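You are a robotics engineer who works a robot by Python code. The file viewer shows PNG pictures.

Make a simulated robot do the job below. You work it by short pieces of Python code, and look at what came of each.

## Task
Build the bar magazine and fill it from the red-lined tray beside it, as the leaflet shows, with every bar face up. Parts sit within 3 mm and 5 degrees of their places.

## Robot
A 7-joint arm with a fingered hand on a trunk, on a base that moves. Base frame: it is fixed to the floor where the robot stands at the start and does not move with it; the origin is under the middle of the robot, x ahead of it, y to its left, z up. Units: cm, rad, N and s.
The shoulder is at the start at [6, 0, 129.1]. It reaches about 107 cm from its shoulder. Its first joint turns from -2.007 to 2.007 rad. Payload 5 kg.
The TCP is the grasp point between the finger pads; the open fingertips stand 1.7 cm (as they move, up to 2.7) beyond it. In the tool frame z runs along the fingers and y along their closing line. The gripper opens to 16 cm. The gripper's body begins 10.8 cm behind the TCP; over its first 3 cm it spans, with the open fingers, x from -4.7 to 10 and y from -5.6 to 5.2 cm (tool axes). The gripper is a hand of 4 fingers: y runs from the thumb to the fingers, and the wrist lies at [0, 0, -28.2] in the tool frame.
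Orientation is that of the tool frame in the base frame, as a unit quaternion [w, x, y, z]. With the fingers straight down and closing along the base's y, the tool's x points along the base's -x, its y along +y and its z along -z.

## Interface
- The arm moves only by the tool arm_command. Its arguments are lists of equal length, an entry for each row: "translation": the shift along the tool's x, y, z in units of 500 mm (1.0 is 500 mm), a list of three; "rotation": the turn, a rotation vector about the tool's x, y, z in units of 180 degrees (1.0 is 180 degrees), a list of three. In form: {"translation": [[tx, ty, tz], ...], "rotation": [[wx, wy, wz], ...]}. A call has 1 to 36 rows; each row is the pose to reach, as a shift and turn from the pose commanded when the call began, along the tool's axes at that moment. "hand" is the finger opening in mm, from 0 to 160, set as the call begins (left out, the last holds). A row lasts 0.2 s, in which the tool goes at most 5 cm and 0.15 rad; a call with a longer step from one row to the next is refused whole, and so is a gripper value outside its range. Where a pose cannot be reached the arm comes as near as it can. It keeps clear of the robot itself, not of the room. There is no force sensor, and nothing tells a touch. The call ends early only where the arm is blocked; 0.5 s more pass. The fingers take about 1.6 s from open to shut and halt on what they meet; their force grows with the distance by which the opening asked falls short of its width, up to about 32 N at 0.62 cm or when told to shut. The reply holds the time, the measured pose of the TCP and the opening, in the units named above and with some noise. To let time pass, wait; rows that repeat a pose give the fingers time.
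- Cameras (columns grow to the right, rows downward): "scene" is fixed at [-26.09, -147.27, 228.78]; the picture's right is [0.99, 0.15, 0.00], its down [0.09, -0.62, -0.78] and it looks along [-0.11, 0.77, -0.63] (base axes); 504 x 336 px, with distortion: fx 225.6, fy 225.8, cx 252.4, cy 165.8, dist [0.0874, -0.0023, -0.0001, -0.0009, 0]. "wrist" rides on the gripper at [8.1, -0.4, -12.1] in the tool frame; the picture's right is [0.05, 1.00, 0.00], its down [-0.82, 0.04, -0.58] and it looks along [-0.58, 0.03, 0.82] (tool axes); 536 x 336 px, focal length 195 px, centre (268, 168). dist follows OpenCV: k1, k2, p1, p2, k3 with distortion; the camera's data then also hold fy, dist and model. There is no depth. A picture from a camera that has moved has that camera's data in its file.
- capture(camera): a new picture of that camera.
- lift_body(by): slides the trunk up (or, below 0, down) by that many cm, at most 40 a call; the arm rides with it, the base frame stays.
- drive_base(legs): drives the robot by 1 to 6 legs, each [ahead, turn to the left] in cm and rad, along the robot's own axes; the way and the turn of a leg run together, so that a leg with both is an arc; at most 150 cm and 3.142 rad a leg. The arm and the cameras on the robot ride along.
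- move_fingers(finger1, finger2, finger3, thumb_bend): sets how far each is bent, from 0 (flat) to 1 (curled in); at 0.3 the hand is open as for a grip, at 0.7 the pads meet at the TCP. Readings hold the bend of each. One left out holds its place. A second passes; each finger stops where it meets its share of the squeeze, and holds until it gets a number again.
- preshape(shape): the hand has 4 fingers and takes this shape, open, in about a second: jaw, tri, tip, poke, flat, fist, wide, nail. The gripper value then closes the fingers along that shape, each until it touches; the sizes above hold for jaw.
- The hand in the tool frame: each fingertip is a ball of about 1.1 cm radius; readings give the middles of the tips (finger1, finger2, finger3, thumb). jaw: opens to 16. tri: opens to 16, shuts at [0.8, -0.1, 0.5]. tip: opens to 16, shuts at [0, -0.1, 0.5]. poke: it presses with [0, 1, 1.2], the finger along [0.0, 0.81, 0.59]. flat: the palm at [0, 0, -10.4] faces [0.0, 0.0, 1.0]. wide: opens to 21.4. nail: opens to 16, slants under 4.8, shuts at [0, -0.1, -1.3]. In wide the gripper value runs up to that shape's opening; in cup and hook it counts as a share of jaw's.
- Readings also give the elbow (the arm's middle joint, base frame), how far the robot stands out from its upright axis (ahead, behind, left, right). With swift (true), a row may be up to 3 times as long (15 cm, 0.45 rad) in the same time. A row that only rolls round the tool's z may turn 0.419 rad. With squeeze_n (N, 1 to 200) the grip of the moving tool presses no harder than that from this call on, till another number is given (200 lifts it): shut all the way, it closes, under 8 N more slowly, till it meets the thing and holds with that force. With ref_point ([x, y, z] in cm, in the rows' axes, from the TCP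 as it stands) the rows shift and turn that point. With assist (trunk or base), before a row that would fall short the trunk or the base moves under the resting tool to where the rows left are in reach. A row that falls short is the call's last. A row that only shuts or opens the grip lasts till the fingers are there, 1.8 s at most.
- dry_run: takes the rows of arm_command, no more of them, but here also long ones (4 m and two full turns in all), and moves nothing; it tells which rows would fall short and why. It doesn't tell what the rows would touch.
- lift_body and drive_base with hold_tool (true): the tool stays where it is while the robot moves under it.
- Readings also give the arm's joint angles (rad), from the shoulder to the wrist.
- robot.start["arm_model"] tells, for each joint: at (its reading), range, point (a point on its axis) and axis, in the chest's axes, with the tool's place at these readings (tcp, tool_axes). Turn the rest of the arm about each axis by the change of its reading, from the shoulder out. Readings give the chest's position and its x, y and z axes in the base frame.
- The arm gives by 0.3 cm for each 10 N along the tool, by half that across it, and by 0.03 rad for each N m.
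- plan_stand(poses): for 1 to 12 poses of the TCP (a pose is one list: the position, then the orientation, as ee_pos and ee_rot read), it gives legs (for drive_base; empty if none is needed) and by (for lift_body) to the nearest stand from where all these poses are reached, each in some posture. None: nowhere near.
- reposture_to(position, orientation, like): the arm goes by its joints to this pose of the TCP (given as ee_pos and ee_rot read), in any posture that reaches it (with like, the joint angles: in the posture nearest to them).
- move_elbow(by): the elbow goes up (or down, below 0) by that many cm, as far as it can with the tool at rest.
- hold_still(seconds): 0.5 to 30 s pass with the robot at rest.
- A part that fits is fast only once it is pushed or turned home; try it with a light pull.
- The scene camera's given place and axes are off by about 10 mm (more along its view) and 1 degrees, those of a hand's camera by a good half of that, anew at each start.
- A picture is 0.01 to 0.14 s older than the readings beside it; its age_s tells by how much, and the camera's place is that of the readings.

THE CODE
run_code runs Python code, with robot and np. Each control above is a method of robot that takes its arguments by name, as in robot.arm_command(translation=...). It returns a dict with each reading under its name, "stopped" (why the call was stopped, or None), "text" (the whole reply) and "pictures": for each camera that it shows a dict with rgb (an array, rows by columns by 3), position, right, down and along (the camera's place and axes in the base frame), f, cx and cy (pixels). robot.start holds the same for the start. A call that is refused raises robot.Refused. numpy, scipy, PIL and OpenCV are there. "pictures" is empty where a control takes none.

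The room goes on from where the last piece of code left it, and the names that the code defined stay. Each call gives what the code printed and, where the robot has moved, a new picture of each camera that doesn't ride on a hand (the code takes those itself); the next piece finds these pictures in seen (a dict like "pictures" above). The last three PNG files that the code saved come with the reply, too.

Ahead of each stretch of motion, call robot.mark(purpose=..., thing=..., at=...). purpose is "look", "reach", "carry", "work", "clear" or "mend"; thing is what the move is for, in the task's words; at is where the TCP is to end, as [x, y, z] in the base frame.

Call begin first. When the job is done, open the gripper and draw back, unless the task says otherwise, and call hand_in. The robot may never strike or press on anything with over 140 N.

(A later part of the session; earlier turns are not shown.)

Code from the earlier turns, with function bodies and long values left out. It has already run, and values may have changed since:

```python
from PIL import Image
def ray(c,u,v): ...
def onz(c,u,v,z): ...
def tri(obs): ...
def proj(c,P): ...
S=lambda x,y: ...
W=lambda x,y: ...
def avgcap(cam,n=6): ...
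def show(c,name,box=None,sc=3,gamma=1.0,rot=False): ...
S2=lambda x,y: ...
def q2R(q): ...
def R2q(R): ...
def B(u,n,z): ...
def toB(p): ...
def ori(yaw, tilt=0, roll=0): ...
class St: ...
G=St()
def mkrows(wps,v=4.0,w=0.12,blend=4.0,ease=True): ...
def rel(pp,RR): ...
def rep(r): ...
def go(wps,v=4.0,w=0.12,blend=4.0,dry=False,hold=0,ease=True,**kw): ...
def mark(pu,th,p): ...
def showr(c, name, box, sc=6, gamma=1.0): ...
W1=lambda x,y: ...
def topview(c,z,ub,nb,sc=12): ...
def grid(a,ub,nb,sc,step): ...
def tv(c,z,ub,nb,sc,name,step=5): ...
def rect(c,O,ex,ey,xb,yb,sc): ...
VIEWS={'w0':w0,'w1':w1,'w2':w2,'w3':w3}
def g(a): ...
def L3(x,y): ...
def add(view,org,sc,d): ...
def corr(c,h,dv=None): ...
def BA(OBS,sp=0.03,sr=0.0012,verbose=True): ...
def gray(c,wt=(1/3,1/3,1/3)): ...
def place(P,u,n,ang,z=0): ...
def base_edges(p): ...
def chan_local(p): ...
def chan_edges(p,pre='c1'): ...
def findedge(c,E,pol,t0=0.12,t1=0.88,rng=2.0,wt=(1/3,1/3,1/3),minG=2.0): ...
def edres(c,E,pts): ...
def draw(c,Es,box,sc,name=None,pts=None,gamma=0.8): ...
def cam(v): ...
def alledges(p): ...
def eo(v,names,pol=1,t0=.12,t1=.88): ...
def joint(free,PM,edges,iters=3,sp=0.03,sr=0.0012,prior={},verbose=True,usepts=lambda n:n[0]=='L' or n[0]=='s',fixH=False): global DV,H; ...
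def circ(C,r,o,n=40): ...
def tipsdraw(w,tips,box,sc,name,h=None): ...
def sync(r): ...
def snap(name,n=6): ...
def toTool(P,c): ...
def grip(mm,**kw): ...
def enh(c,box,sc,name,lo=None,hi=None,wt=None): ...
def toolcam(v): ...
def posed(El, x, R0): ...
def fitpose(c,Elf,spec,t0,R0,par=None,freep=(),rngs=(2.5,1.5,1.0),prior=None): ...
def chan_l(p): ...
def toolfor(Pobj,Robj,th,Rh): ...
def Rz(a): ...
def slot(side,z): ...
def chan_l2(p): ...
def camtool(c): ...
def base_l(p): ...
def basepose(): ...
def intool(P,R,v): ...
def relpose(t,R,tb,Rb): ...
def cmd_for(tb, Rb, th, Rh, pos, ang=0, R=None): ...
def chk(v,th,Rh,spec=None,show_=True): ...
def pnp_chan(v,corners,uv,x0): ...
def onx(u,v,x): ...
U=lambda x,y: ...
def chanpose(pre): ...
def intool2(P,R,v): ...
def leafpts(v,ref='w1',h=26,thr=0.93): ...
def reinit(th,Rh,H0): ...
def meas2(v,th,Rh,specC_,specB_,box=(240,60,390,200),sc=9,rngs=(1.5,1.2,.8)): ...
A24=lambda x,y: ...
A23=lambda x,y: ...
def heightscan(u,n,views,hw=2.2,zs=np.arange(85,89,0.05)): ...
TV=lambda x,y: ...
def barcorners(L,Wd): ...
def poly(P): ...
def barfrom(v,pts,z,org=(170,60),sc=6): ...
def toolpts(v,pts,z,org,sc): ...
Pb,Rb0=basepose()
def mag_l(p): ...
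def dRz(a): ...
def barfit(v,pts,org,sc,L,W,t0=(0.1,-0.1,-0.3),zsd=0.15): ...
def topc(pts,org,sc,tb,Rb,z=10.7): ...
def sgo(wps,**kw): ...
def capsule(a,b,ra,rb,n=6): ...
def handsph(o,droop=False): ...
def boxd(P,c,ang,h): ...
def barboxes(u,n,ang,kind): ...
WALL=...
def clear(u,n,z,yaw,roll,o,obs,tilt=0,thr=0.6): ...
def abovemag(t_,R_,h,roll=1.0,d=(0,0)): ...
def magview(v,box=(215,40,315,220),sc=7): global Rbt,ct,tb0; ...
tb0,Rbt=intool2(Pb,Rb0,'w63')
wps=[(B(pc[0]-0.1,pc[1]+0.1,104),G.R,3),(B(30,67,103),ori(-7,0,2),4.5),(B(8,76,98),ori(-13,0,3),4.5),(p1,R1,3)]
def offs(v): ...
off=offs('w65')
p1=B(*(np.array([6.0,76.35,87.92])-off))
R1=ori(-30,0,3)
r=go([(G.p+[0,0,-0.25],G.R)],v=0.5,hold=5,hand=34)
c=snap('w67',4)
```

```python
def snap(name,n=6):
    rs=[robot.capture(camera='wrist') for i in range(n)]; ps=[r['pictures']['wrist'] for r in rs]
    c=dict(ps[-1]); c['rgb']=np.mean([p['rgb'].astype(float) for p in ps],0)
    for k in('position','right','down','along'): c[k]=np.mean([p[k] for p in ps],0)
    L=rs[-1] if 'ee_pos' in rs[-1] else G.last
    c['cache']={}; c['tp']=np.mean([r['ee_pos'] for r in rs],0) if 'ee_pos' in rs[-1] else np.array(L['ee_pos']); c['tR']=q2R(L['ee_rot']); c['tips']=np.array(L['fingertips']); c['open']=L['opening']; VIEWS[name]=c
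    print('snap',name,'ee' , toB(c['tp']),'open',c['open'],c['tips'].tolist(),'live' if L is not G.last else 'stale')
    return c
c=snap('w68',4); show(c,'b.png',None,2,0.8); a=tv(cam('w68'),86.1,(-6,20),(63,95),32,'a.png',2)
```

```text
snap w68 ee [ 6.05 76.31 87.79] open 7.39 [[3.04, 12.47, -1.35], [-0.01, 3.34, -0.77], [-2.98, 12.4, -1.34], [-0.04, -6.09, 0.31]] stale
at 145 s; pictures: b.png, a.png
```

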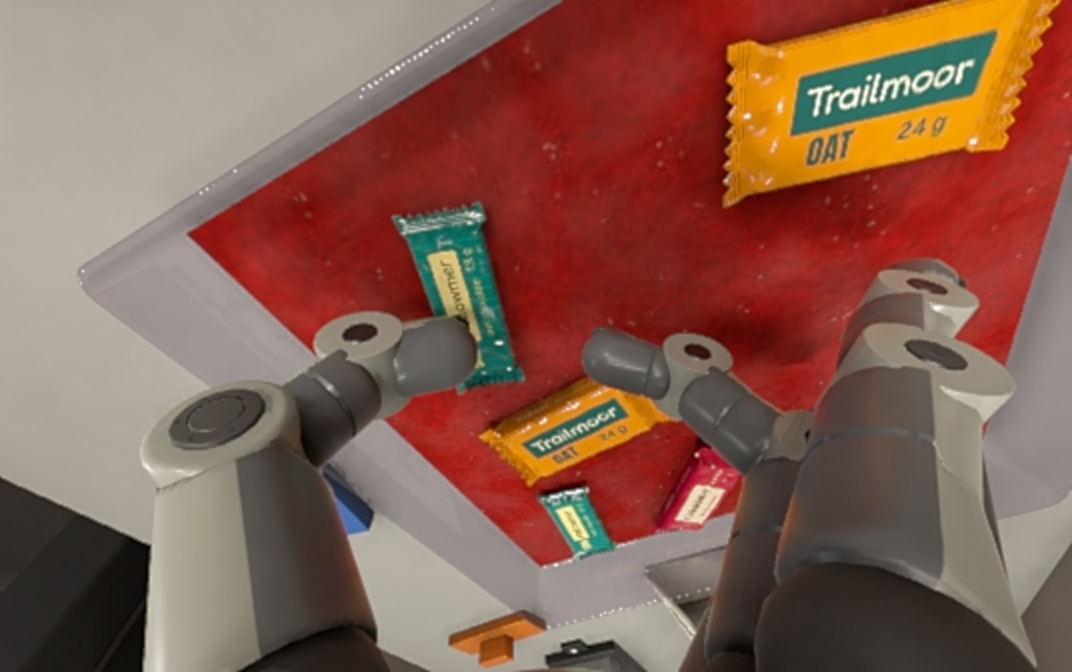

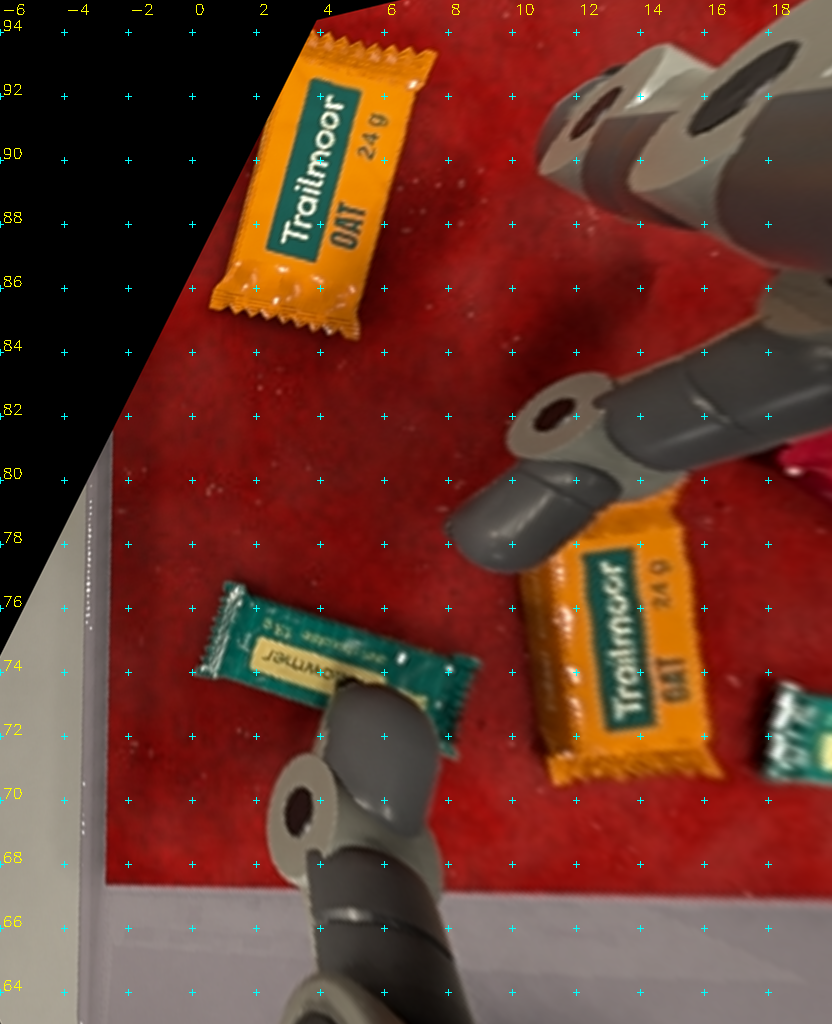

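```python
obs=dict(WALL,O2=barboxes(4.1,89.2,75.5,'o'),O1=barboxes(13.2,75.2,96,'o'))
for yaw in(-24,-28,-32,-36):
  for s in(0,0.6):
   for bias in (0,0.35):
    a=np.radians(-17.6); y=np.radians(yaw); print(yaw,s,bias,clear(4.6+s*np.cos(a)-bias*np.sin(y),74.15+s*np.sin(a)+bias*np.cos(y),85.68,yaw,3,3.4,obs))
# front wall from the pictures
for v,pts in (('w68',[(190,233),(400,425),(85,275),(290,450)]),('w65',[(261,143),(455,508),(197,160),(440,545)])):
    print(v,[toB(onz(cam(v),x/2,y/2,z)).round(2).tolist() for (x,y),z in zip(pts,(85.75,85.75,90,90))])
```

```text
-24 0 0 {'thumb-wf': -0.62, 'idle-O2': 0.23, 'droop-O2': -0.41}
-24 0 0.35 {'thumb-wf': -0.3, 'idle-O2': 0.29, 'droop-O2': -0.36}
-24 0.6 0 {'thumb-wf': -0.79, 'droop-O2': 0.17}
-24 0.6 0.35 {'thumb-wf': -0.48, 'droop-O2': 0.22}
-28 0 0 {'thumb-wf': -0.4, 'droop-O2': 0.29}
-28 0 0.35 {'thumb-wf': -0.14, 'droop-O2': 0.37}
-28 0.6 0 {'thumb-wf': -0.58}
-28 0.6 0.35 {'thumb-wf': -0.28}
-32 0 0 {'thumb-wf': -0.16, 'droop-O1': 0.35}
-32 0 0.35 {'thumb-wf': 0.05}
-32 0.6 0 {'thumb-wf': -0.33, 'droop-O1': 0.11}
-32 0.6 0.35 {'thumb-wf': -0.08, 'droop-O1': 0.38}
-36 0 0 {'thumb-wf': 0.06, 'droop-O1': -0.24}
-36 0 0.35 {'thumb-wf': 0.28, 'droop-O1': 0.01}
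-36 0.6 0 {'thumb-wf': -0.08, 'droop-O1': -0.47}
-36 0.6 0.35 {'thumb-wf': 0.14, 'droop-O1': -0.22}
w68 [[-2.68, 67.17, 85.75], [8.87, 67.25, 85.75], [-2.96, 67.72, 90.0], [4.64, 66.79, 90.0]]
w65 [[-2.45, 66.97, 85.75], [26.77, 66.32, 85.75], [-2.6, 67.08, 90.0], [24.51, 66.4, 90.0]]
at 145 s; pictures: none, as the robot has not moved
```

```python
off=offs('w68'); print(off)
p1=B(*(np.array([4.8,74.45,86.7])-off)); R1=ori(-32,0,0.4)
mark('reach','green bar',B(5.4,75.4,85.7))
r=sgo([(p1+B(0.2,0.3,0.6),R1,0.8),(p1,R1,0.6)],blend=0.4,hand=38); print(r['fingertips'],r['bend'])
c=snap('w69',4); show(c,'b.png',None,2,0.8);  show(c,'a.png',(170,70,400,260),4,0.8)
```

```text
[-0.32  0.18  0.1 ]
5 rows: every row is in reach
fingertips at the last pose, as now bent (base frame): [[56.7, 65.4, 87.8], [49.3, 59.1, 87.9], [59.2, 60.0, 88.0], [43.7, 56.7, 87.9]]
t 146.7 stop None B [ 4.81 74.32 86.87] err(B) [-0.31  0.05  0.27] rot err deg [-0.1  -0.01 -0.06] open 3.76 q [-0.883, 0.869, -0.185, 1.974, 0.328, 0.382, 0.618] elb [  8.87  58.19 150.85]
[[3.07, 12.53, -1.53], [0.0, 2.97, -1.26], [-2.92, 12.49, -1.52], [0.02, -3.23, -1.45]] [0.02, 0.65, 0.01, 0.5]
snap w69 ee [ 4.81 74.32 86.87] open 3.76 [[3.07, 12.53, -1.53], [0.0, 2.97, -1.26], [-2.92, 12.49, -1.52], [0.02, -3.23, -1.45]] stale
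at 147 s; pictures: scene, b.png, a.png
```

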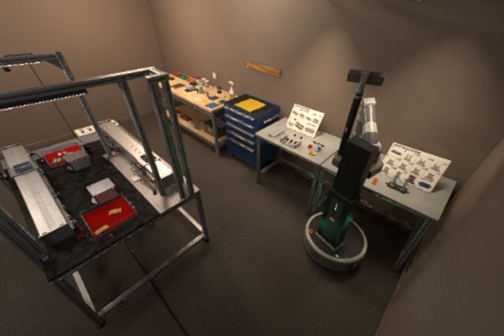

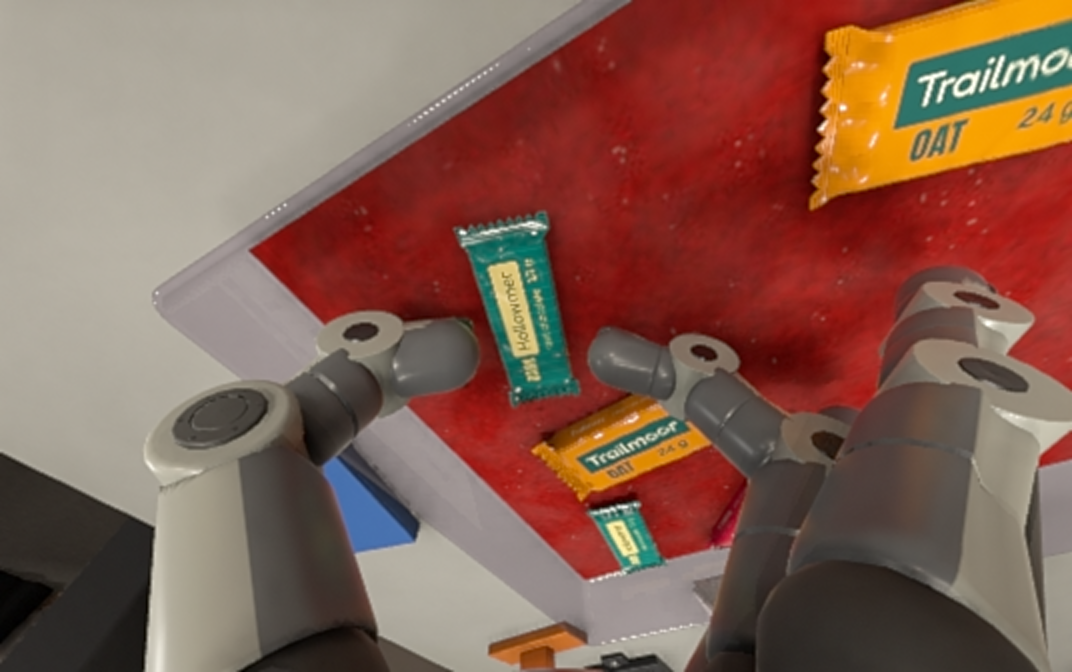

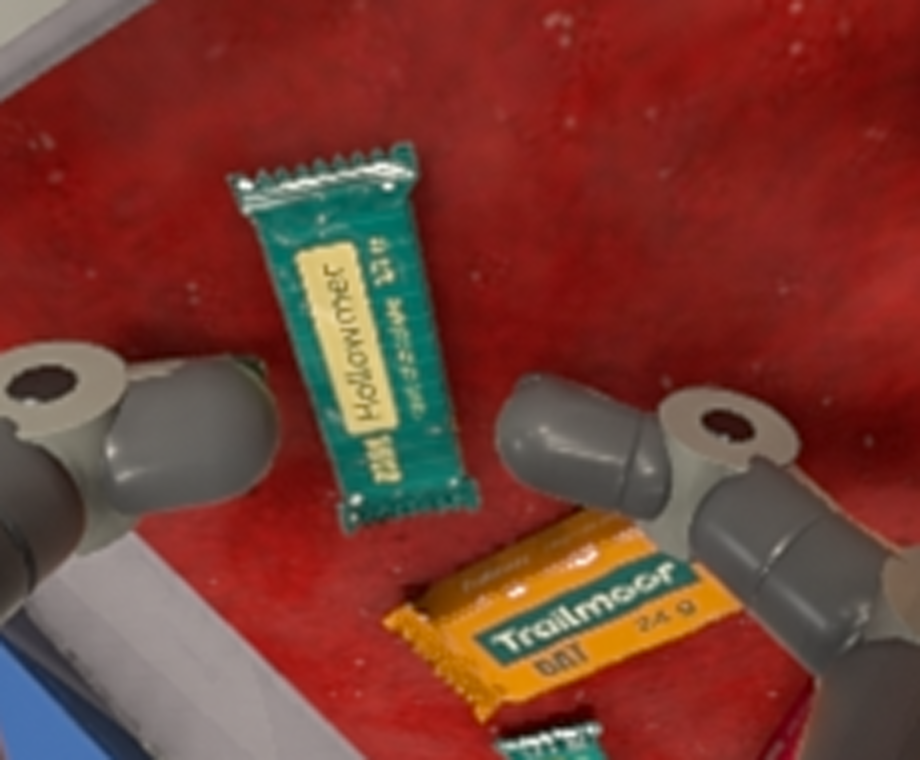

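```python
print(toolpts('w69',[(227,175),(412,144),(481,507),(342,534)],0.75,(170,70),4).round(2))
yd=G.R.apply([0,1,0]); yd[2]=0
pa=G.p+0.3*yd+[0,0,-0.95]; pb=G.p+1.2*yd+[0,0,-1.1]; pc=G.p+1.55*yd+[0,0,-1.3]
r=sgo([(pa,G.R,0.5),(pb,ori(-32,0,2),0.5),(pc,ori(-32,0,3),0.3)],blend=0.15,ease=False); print(r['fingertips'],r['bend'])
c=snap('w70',4); show(c,'a.png',(170,70,400,260),4,0.8)
```

```text
[[ 3.72 -2.87  0.75]
 [ 4.39  0.17  0.75]
 [-3.62  2.26  0.75]
 [-4.62 -0.83  0.75]]
6 rows: every row is in reach
fingertips at the last pose, as now bent (base frame): [[58.5, 66.2, 87.6], [50.8, 59.7, 86.8], [60.8, 60.7, 87.5], [45.2, 57.3, 86.7]]
t 148.3 stop None B [ 5.71 75.44 85.51] err(B) [-0.23 -0.14  0.21] rot err deg [0.   0.51 0.11] open 3.8 q [-0.885, 0.904, -0.197, 1.957, 0.337, 0.335, 0.628] elb [  8.25  58.88 149.88]
[[3.07, 12.53, -1.53], [0.0, 2.97, -1.26], [-2.92, 12.49, -1.52], [-0.02, -3.26, -1.41]] [0.02, 0.65, 0.01, 0.5]
snap w70 ee [ 5.71 75.44 85.51] open 3.8 [[3.07, 12.53, -1.53], [0.0, 2.97, -1.26], [-2.92, 12.49, -1.52], [-0.02, -3.26, -1.41]] stale
at 148 s; pictures: scene, a.png
```

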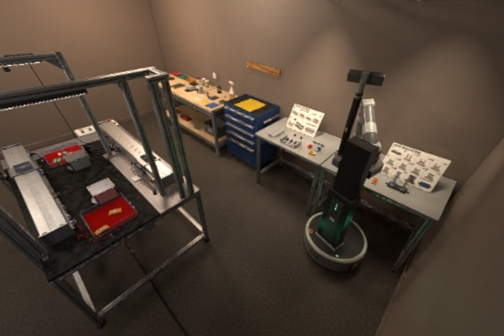

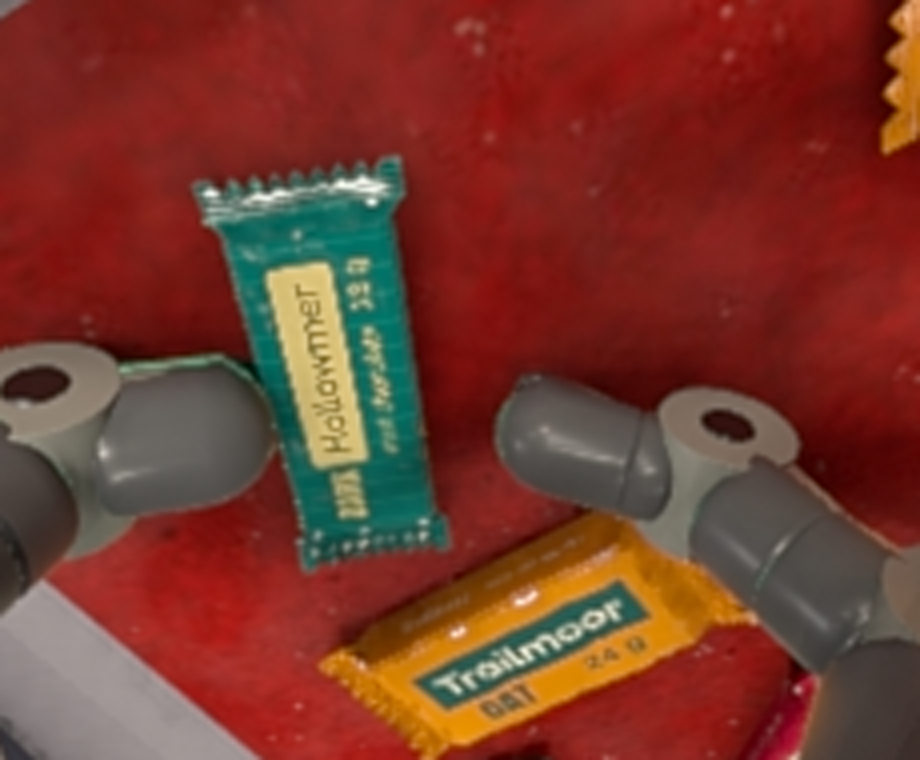

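```python
r=go([(G.p+[0,0,0.05],G.R)],v=0.5,hold=5,hand=12,squeeze_n=5); print(r['fingertips'],r['bend'])
c=snap('w71',2); show(c,'a.png',(170,70,400,260),4,0.8)
```

```text
t 150.1 stop None B [ 5.89 75.76 85.62] err(B) [-0.05  0.18  0.27] rot err deg [0.47 0.18 0.21] open 1.93 q [-0.899, 0.904, -0.209, 1.96, 0.339, 0.325, 0.639] elb [  7.84  58.36 149.74]
[[3.08, 10.87, -0.21], [0.02, 1.77, -1.17], [-2.95, 10.9, -0.3], [0.01, -2.6, -1.38]] [0.15, 0.71, 0.15, 0.53]
snap w71 ee [ 5.89 75.76 85.62] open 1.93 [[3.08, 10.87, -0.21], [0.02, 1.77, -1.17], [-2.95, 10.9, -0.3], [0.01, -2.6, -1.38]] stale
at 150 s; pictures: scene, a.png
```

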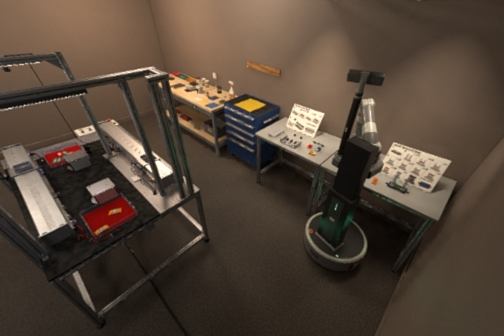

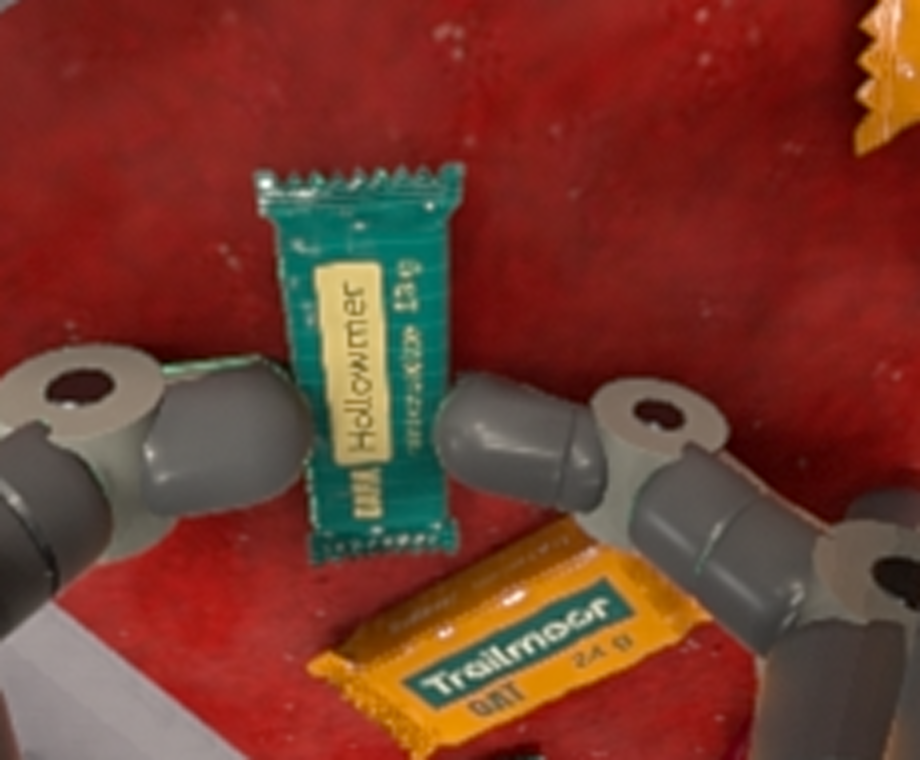

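```python
mark('carry','green bar',B(53.5,61.2,99.3))
r=sgo([(G.p+[0,0,2.4],G.R,0.8),(G.p+B(1.0,0,7.3),G.R,1.8)],blend=1); print(r['fingertips'],r['bend'])
c=snap('w72',4); show(c,'a.png',(215,40,315,220),7,0.8); show(c,'b.png',None,2,0.8)
```

```text
7 rows: every row is in reach
fingertips at the last pose, as now bent (base frame): [[57.9, 65.0, 93.5], [50.6, 58.7, 94.1], [60.2, 59.5, 93.6], [46.6, 57.0, 94.0]]
t 152.0 stop None B [ 6.87 75.56 92.81] err(B) [-0.07 -0.02  0.16] rot err deg [-0.21  0.05  0.1 ] open 1.66 q [-0.935, 0.733, -0.281, 2.03, 0.257, 0.464, 0.616] elb [ 10.33  54.77 155.12]
[[2.99, 10.0, 0.17], [-0.03, 1.72, -1.11], [-3.01, 9.99, 0.22], [0.0, -2.53, -1.36]] [0.22, 0.72, 0.23, 0.54]
snap w72 ee [ 6.87 75.56 92.81] open 1.66 [[2.99, 10.0, 0.17], [-0.03, 1.72, -1.11], [-3.01, 9.99, 0.22], [0.0, -2.53, -1.36]] stale
at 152 s; pictures: scene, a.png, b.png
```

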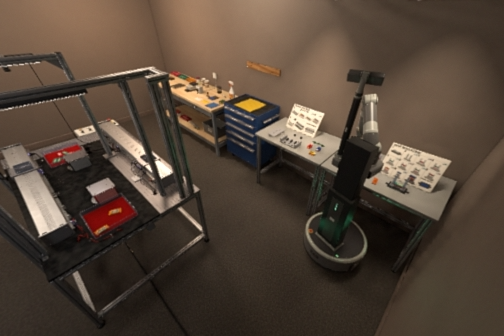

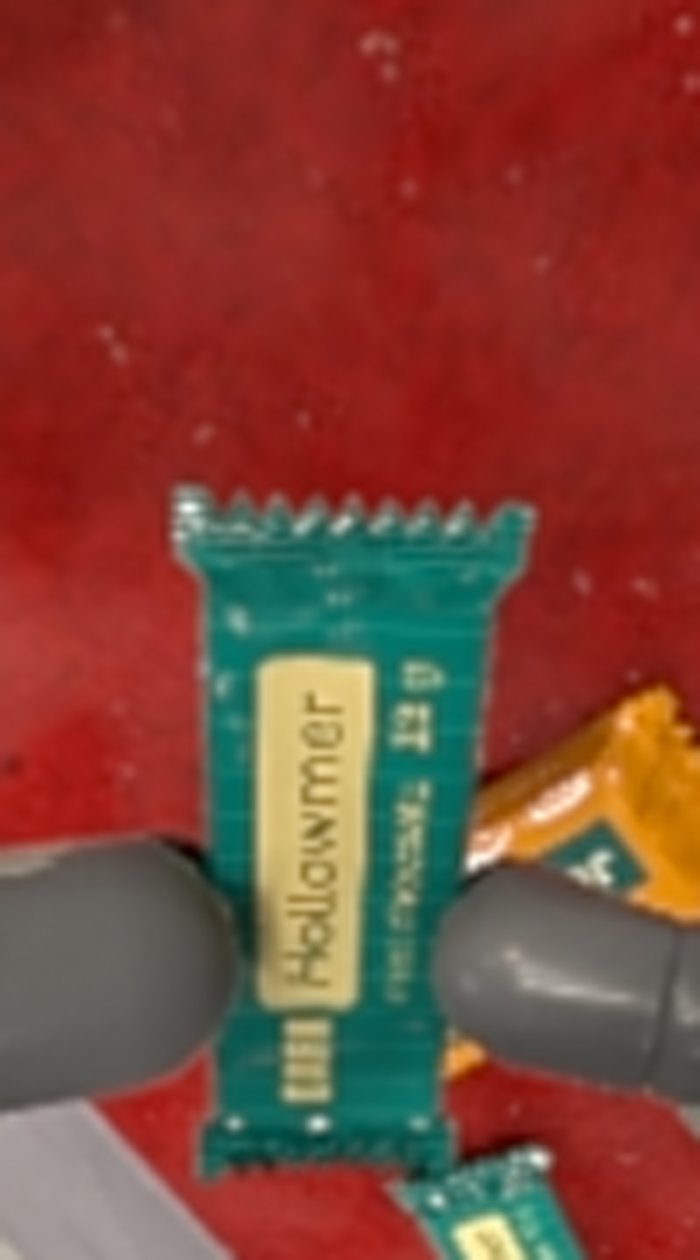

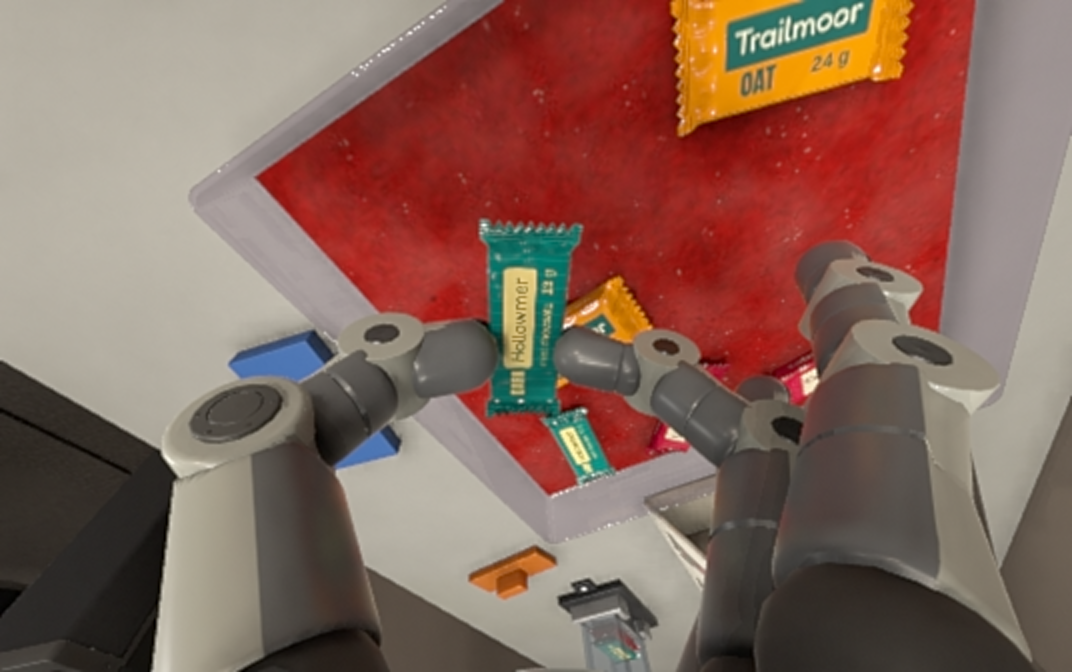

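```python
tg,Rg,Pg=barfit('w72',[(174,485),(538,507),(452,1176),(197,1178)],(215,40),7,8.3,3.17,(0.2,-0.3,-0.25),0.1)
p1,R1=abovemag(tg,Rg,11.8); p1=p1+B(0.35,0.0,-0.1)
wps=[(B(11,74,98.5),ori(-27,0,3),3),(B(30,67,103),ori(-14,0,2),4),(p1+B(-4,0.8,2.7),ori(-2,0,1),3.5),(p1,R1,2)]
r=sgo(wps,blend=5); print(r['fingertips'],r['bend'])
c=snap('w73'); magview('w73'); print('bar in mag',Rbt.inv().apply(tg-tb0))
```

```text
bar t [ 0.22 -0.27 -0.3 ] rot [ 2.03 -1.73  0.12] res [ 0.28  0.57 -0.15 -0.46  0.38  0.21 -0.55 -0.42]
17 rows: every row is in reach
fingertips at the last pose, as now bent (base frame): [[82.7, 29.3, 99.0], [80.3, 20.8, 100.2], [87.6, 25.8, 99.0], [77.8, 17.4, 100.4]]
t 155.9 stop None B [53.66 61.41 99.06] err(B) [-0.2   0.    0.01] rot err deg [-0.01  0.32 -0.37] open 1.68 q [0.333, 0.445, -0.215, 2.332, 0.178, 0.44, -1.091] elb [ 39.42  49.9  162.18]
[[2.99, 10.0, 0.17], [-0.03, 1.72, -1.11], [-3.01, 9.99, 0.22], [0.0, -2.53, -1.36]] [0.22, 0.72, 0.23, 0.54]
snap w73 ee [53.66 61.41 99.06] open 1.68 [[2.99, 10.0, 0.17], [-0.03, 1.72, -1.11], [-3.01, 9.99, 0.22], [0.0, -2.53, -1.36]] stale
bar in mag [ 0.17 -0.05 11.86]
at 156 s; pictures: scene, a.png
```

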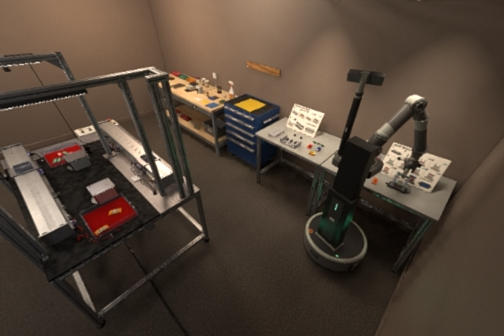

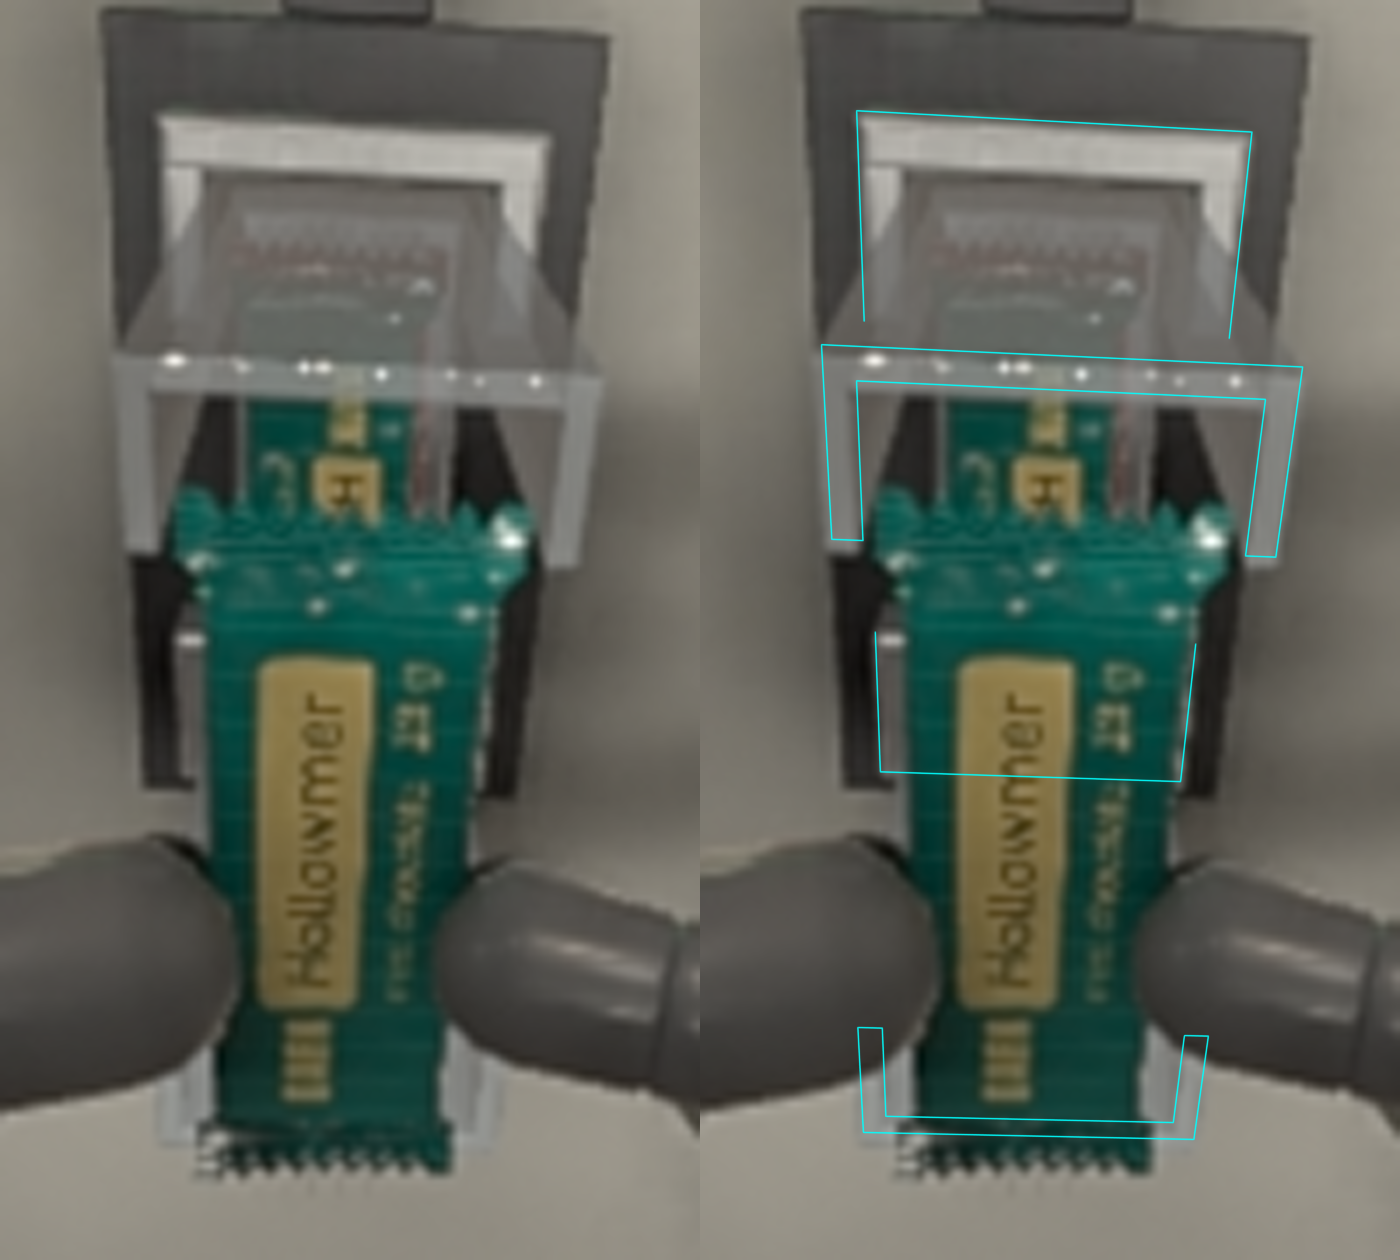

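```python
p0=G.p+B(-0.05,-0.06,-2.0); p1=G.p+B(-0.2,0.05,-8.65)
mark('carry','green bar',p1)
r=go([(p0,G.R,0.8),(p1,G.R,1.5)],blend=0.3); print(r['fingertips'])
c=snap('w74',3); ct=toolcam('w74'); tb0,Rbt=intool2(Pb,Rb0,'w74'); print('bar in mag',Rbt.inv().apply(tg-tb0)); enh(c,(190,70,350,240),5,'a.png')
```

```text
t 157.9 stop None B [53.49 61.68 90.54] err(B) [-0.17  0.23  0.14] rot err deg [-0.06  0.06  0.24] open 1.68 q [0.447, 0.679, -0.075, 2.292, 0.307, 0.195, -1.094] elb [ 45.08  54.33 156.68]
[[2.99, 10.0, 0.17], [-0.03, 1.72, -1.11], [-3.01, 9.99, 0.22], [0.0, -2.53, -1.36]]
snap w74 ee [53.49 61.68 90.54] open 1.68 [[2.99, 10.0, 0.17], [-0.03, 1.72, -1.11], [-3.01, 9.99, 0.22], [0.0, -2.53, -1.36]] stale
bar in mag [0.01 0.33 3.19]
at 158 s; pictures: scene, a.png
```

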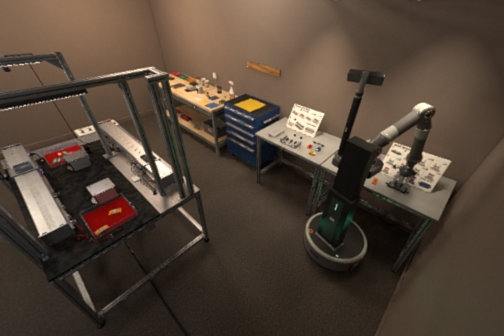

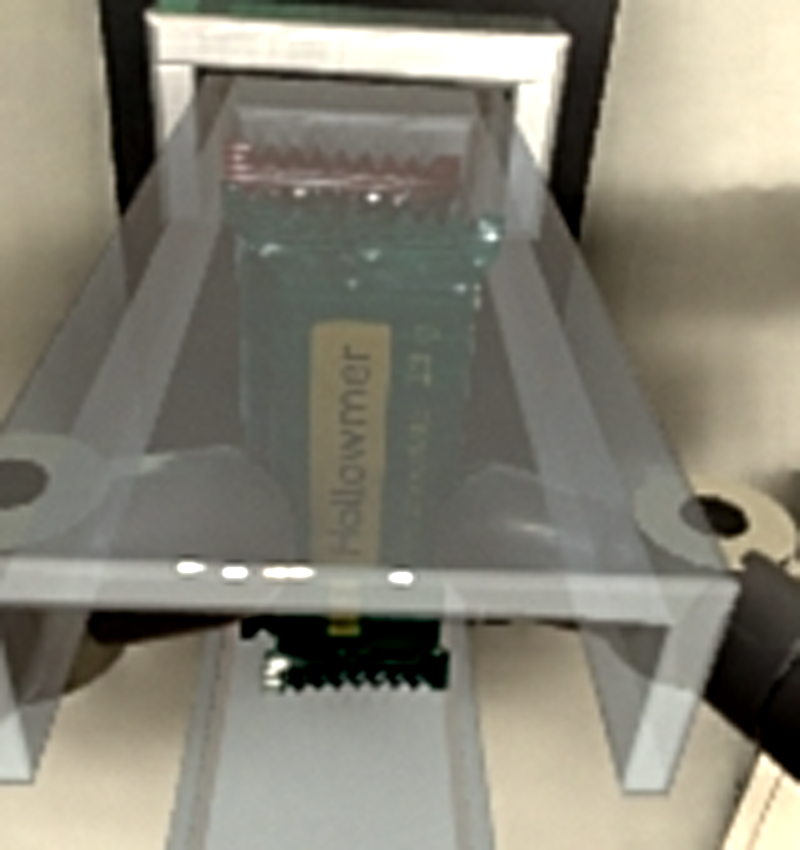

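```python
r=go([(G.p+B(0.03,-0.33,-0.1),G.R)],v=0.5)
c=snap('w75',3); ct=toolcam('w75'); tb0,Rbt=intool2(Pb,Rb0,'w75'); print('bar in mag',Rbt.inv().apply(tg-tb0)); a1=enh(c,(190,70,350,240),4,None)
mark('clear','green bar',G.p+[0,0,13])
r=grip(38)
c=snap('w76',4); a2=enh(c,(190,70,350,240),4,None); Image.fromarray(np.hstack([a1,a2])).save('a.png')
```

```text
t 158.5 stop None B [53.46 61.36 90.42] err(B) [-0.23  0.23  0.12] rot err deg [ 0.09 -0.01  0.24] open 1.68 q [0.463, 0.679, -0.068, 2.3, 0.307, 0.183, -1.1] elb [ 45.56  54.12 156.71]
snap w75 ee [53.46 61.36 90.42] open 1.68 [[2.99, 10.0, 0.17], [-0.03, 1.72, -1.11], [-3.01, 9.99, 0.22], [0.0, -2.53, -1.36]] stale
bar in mag [-0.1   0.01  3.08]
t 160.1 stop None B [53.46 61.34 90.43] err(B) [-0.23  0.22  0.13] rot err deg [ 0.09 -0.01  0.24] open 3.73 q [0.463, 0.679, -0.068, 2.3, 0.307, 0.183, -1.1] elb [ 45.56  54.12 156.71]
[[3.02, 12.17, -1.21], [-0.03, 2.89, -1.1], [-2.98, 12.42, -1.53], [-0.04, -3.16, -1.32]] [0.03, 0.65, 0.02, 0.5]
snap w76 ee [53.46 61.34 90.43] open 3.73 [[3.02, 12.17, -1.21], [-0.03, 2.89, -1.1], [-2.98, 12.42, -1.53], [-0.04, -3.16, -1.32]] stale
at 160 s; pictures: scene, a.png
```

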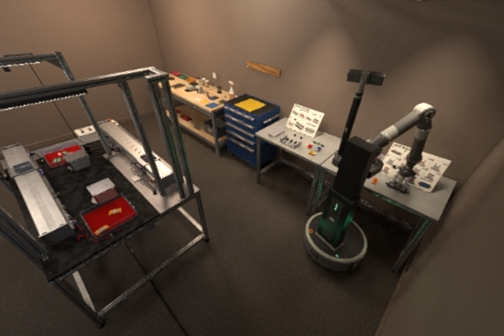

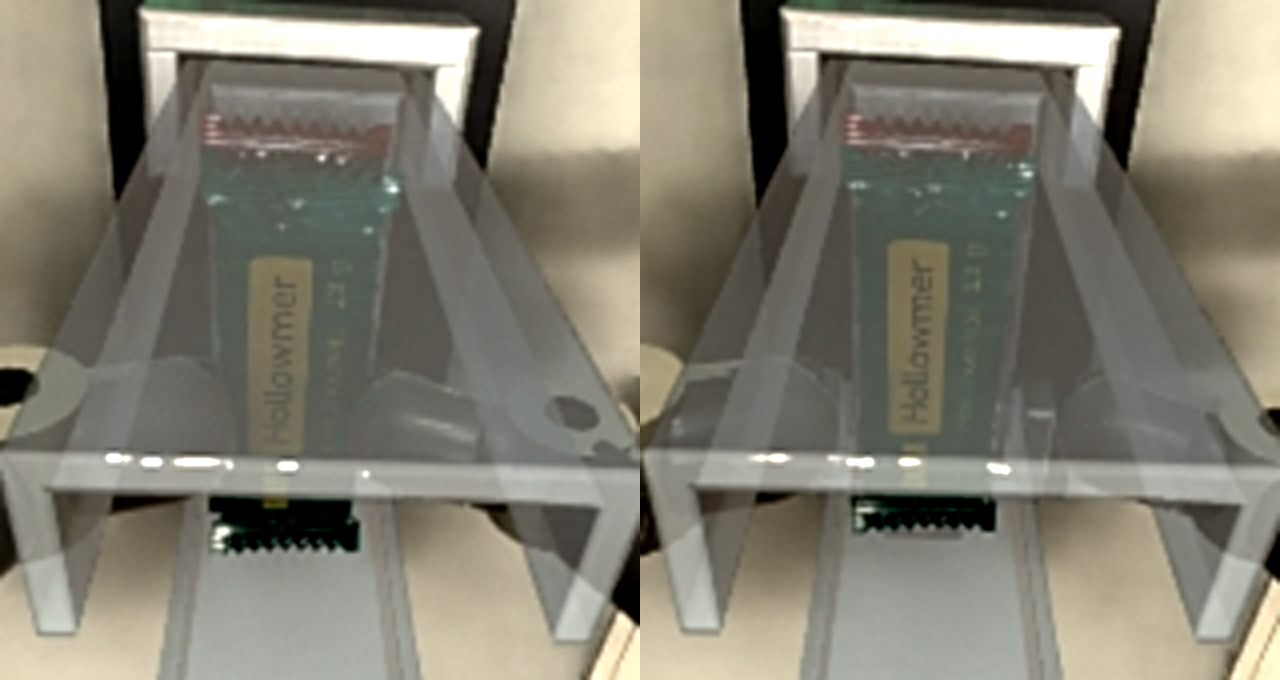

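```python
obs=dict(WALL,O1=barboxes(13.2,75.2,96,'o'),Ga=barboxes(21.9,71.7,-5.5,'g'),Rc=barboxes(23,89,102,'r'))
for yaw in(-18,-14,-10,-5,0,5):
  for s in(-1.3,-0.7,0):
    a=np.radians(-35); print(yaw,s,clear(22.1+s*np.cos(a),79.5+s*np.sin(a),85.7,yaw,3,4.5,obs))
```

```text
-18 -1.3 {'thumb-Ga': 0.12, 'finger-Rc': -0.13, 'idle-wr': -1.43, 'idle-Rc': -0.1, 'droop-wr': -1.48, 'droop-Rc': -1.37}
-18 -0.7 {'thumb-Ga': -0.11, 'finger-Rc': 0.08, 'idle-wr': -1.52, 'idle-Rc': -0.24, 'droop-wr': -1.5, 'droop-Rc': -1.62}
-18 0 {'thumb-Ga': -0.33, 'finger-Rc': 0.34, 'idle-wr': -0.94, 'idle-Rc': -0.25, 'droop-wr': -1.11, 'droop-Rc': -1.62}
-14 -1.3 {'thumb-Ga': 0.06, 'finger-Rc': -0.15, 'idle-wr': -0.9, 'idle-Rc': 0.04, 'droop-wr': -0.9, 'droop-Rc': -0.91}
-14 -0.7 {'thumb-Ga': -0.16, 'finger-Rc': 0.0, 'idle-wr': -1.39, 'idle-Rc': -0.2, 'droop-wr': -1.39, 'droop-Rc': -1.29}
-14 0 {'thumb-Ga': -0.37, 'finger-Rc': 0.25, 'idle-wr': -1.51, 'idle-Rc': -0.25, 'droop-wr': -1.52, 'droop-Rc': -1.51}
-10 -1.3 {'thumb-Ga': 0.02, 'finger-Rc': -0.04, 'idle-wr': -0.09, 'idle-Rc': 0.25, 'droop-wr': -0.09, 'droop-Rc': -0.33}
-10 -0.7 {'thumb-Ga': -0.2, 'finger-Rc': -0.05, 'idle-wr': -0.59, 'idle-Rc': -0.12, 'droop-wr': -0.59, 'droop-Rc': -0.69}
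-10 0 {'thumb-Ga': -0.39, 'finger-Rc': 0.2, 'idle-wr': -1.16, 'idle-Rc': -0.25, 'droop-wr': -1.16, 'droop-Rc': -1.04}
-5 -1.3 {'thumb-Ga': 0.01, 'finger-Rc': 0.21, 'idle-Rc': 0.54, 'droop-Rc': -0.66}
-5 -0.7 {'thumb-Ga': -0.21, 'finger-Rc': 0.03, 'idle-wr': 0.45, 'idle-Rc': 0.5, 'droop-wr': 0.45, 'droop-Rc': -0.26}
-5 0 {'thumb-Ga': -0.4, 'finger-Rc': 0.11, 'idle-wr': -0.12, 'idle-Rc': 0.03, 'droop-wr': -0.12, 'droop-Rc': -0.22}
0 -1.3 {'thumb-Ga': 0.03, 'finger-Rc': 0.51, 'idle-Rc': -0.16, 'droop-Rc': -1.16}
0 -0.7 {'thumb-Ga': -0.19, 'finger-Rc': 0.27, 'idle-Rc': 0.09, 'droop-Rc': -0.97}
0 0 {'thumb-Ga': -0.38, 'finger-Rc': 0.13, 'idle-Rc': 0.46, 'droop-Rc': -0.55}
5 -1.3 {'thumb-Ga': 0.09, 'idle-Rc': -0.22, 'droop-Rc': -1.62}
5 -0.7 {'thumb-Ga': -0.14, 'finger-Rc': 0.52, 'idle-Rc': -0.25, 'droop-Rc': -1.52}
5 0 {'thumb-Ga': -0.35, 'finger-Rc': 0.32, 'idle-Rc': -0.21, 'droop-Rc': -1.09}
at 160 s; pictures: none, as the robot has not moved
```

```python
pc=toB(G.p); R1=ori(-6,0,3); p1=B(21.4,80.0,92.6)
wps=[(B(pc[0]-0.05,pc[1]+0.05,104),G.R,3),(B(30,66.6,103),ori(-4,0,2),4.5),(B(21.2,73,98.5),ori(-6,0,3),4),(p1,R1,3)]
mark('reach','red bar',B(21.2,80.1,85.7))
r=sgo(wps,blend=3,hand=45); print(r['fingertips'],r['bend'])
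c=snap('w77'); show(c,'b.png',None,2,0.8); a=tv(cam('w77'),86.4,(8,34),(65,97),32,'a.png',2)
```

```text
17 rows: every row is in reach
fingertips at the last pose, as now bent (base frame): [[69.1, 64.4, 94.5], [65.3, 55.5, 93.9], [73.8, 60.6, 94.8], [61.3, 50.9, 93.9]]
t 164.0 stop None B [21.29 80.14 92.65] err(B) [-0.11  0.14  0.05] rot err deg [-0.06  0.01 -0.01] open 4.21 q [-0.473, 0.714, -0.129, 2.049, 0.11, 0.394, -0.017] elb [ 21.3   60.11 155.71]
[[2.99, 12.48, -1.52], [0.0, 3.29, -1.12], [-2.91, 12.51, -1.5], [-0.02, -3.53, -1.35]] [0.01, 0.63, 0.02, 0.47]
snap w77 ee [21.29 80.14 92.65] open 4.21 [[2.99, 12.48, -1.52], [0.0, 3.29, -1.12], [-2.91, 12.51, -1.5], [-0.02, -3.53, -1.35]] stale
at 164 s; pictures: scene, b.png, a.png
```

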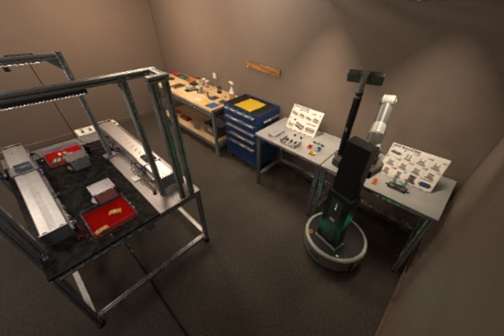

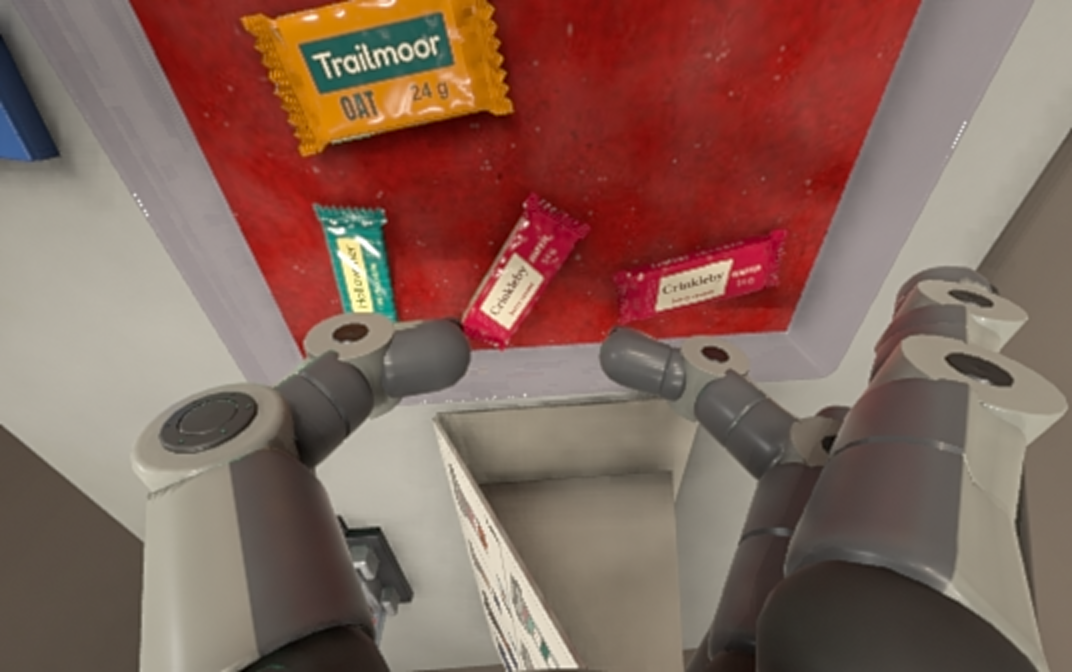

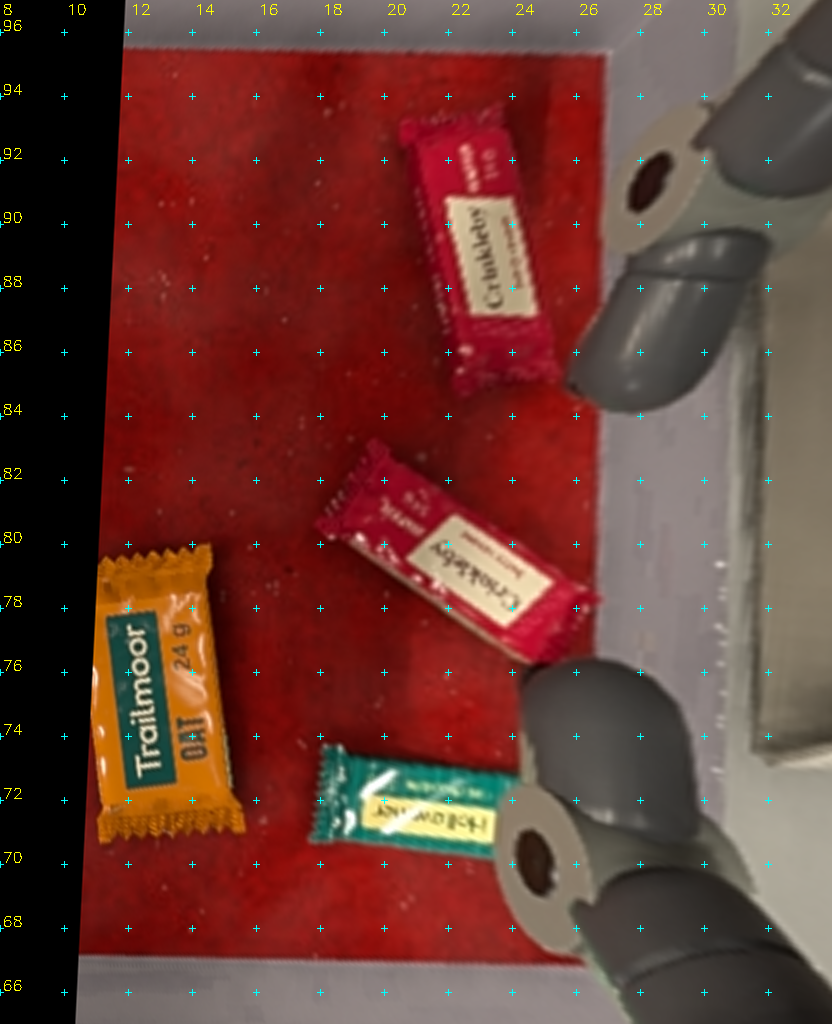

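```python
off=offs('w77'); print(off)
p1=B(*(np.array([21.38,80.08,85.62])-off)); 
r=sgo([(p1+[0,0,2],G.R,1.8),(p1,G.R,0.8)],blend=0.5); print(r['fingertips'],r['bend'])
c=snap('w78',3); show(c,'b.png',None,2,0.8)
```

```text
[-0.16  0.15  0.05]
7 rows: every row is in reach
fingertips at the last pose, as now bent (base frame): [[69.4, 64.5, 87.8], [65.6, 55.6, 86.9], [73.9, 60.6, 87.8], [61.1, 50.5, 86.9]]
t 165.8 stop None B [21.11 80.1  85.7 ] err(B) [-0.43  0.17  0.13] rot err deg [-0.06  0.01 -0.01] open 4.2 q [-0.436, 0.881, -0.084, 1.993, 0.159, 0.262, 0.003] elb [ 21.04  64.17 150.59]
[[2.99, 12.48, -1.52], [0.0, 3.29, -1.12], [-2.91, 12.51, -1.5], [-0.02, -3.53, -1.35]] [0.01, 0.63, 0.02, 0.47]
snap w78 ee [21.11 80.1  85.7 ] open 4.2 [[2.99, 12.48, -1.52], [0.0, 3.29, -1.12], [-2.91, 12.51, -1.5], [-0.02, -3.53, -1.35]] stale
at 166 s; pictures: scene, b.png
```

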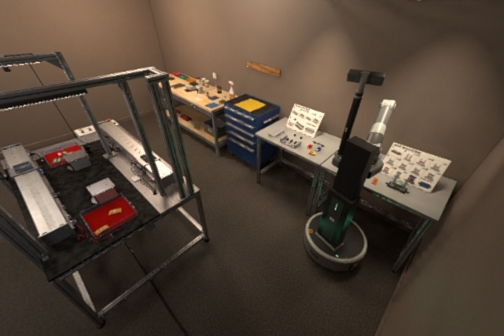

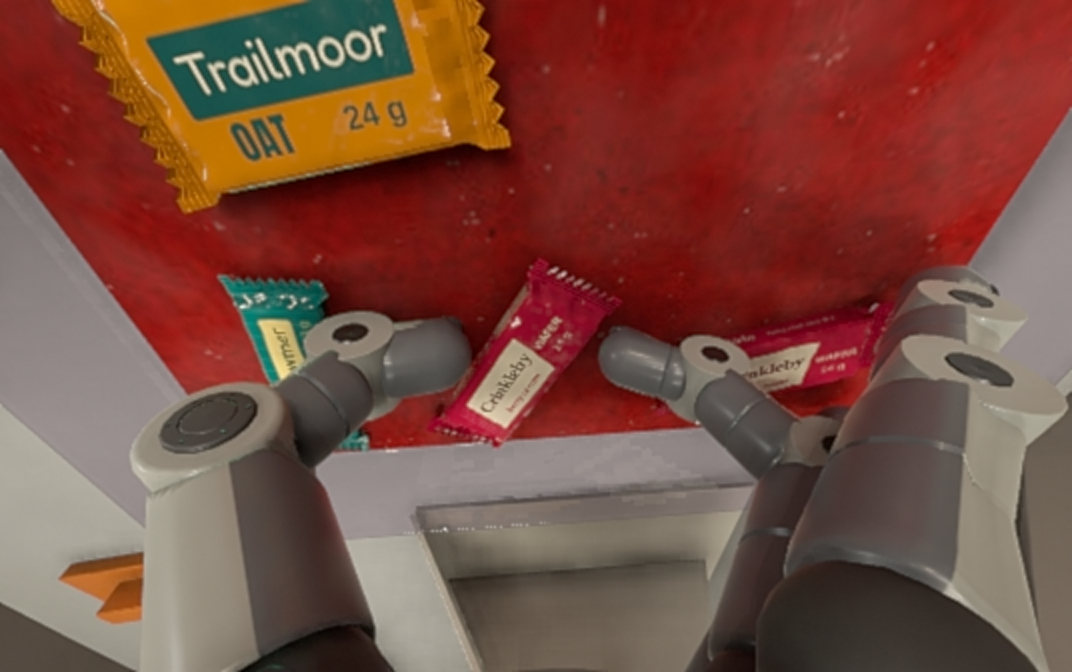

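```python
r=go([(G.p+B(0.2,0,-0.05),G.R)],v=0.5,hold=6,hand=12,squeeze_n=5); print(r['fingertips'],r['bend'])
c=snap('w79',2); show(c,'a.png',None,2,0.8)
```

```text
t 167.5 stop None B [21.47 80.41 85.87] err(B) [-0.27  0.48  0.35] rot err deg [ 0.55 -0.07  0.09] open 2.4 q [-0.429, 0.874, -0.082, 2.002, 0.161, 0.244, 0.002] elb [ 21.43  64.05 150.83]
[[3.01, 10.74, -0.23], [-0.06, 2.08, -1.17], [-3.01, 10.52, 0.01], [0.04, -2.66, -1.33]] [0.16, 0.7, 0.19, 0.53]
snap w79 ee [21.47 80.41 85.87] open 2.4 [[3.01, 10.74, -0.23], [-0.06, 2.08, -1.17], [-3.01, 10.52, 0.01], [0.04, -2.66, -1.33]] stale
at 168 s; pictures: scene, a.png
```

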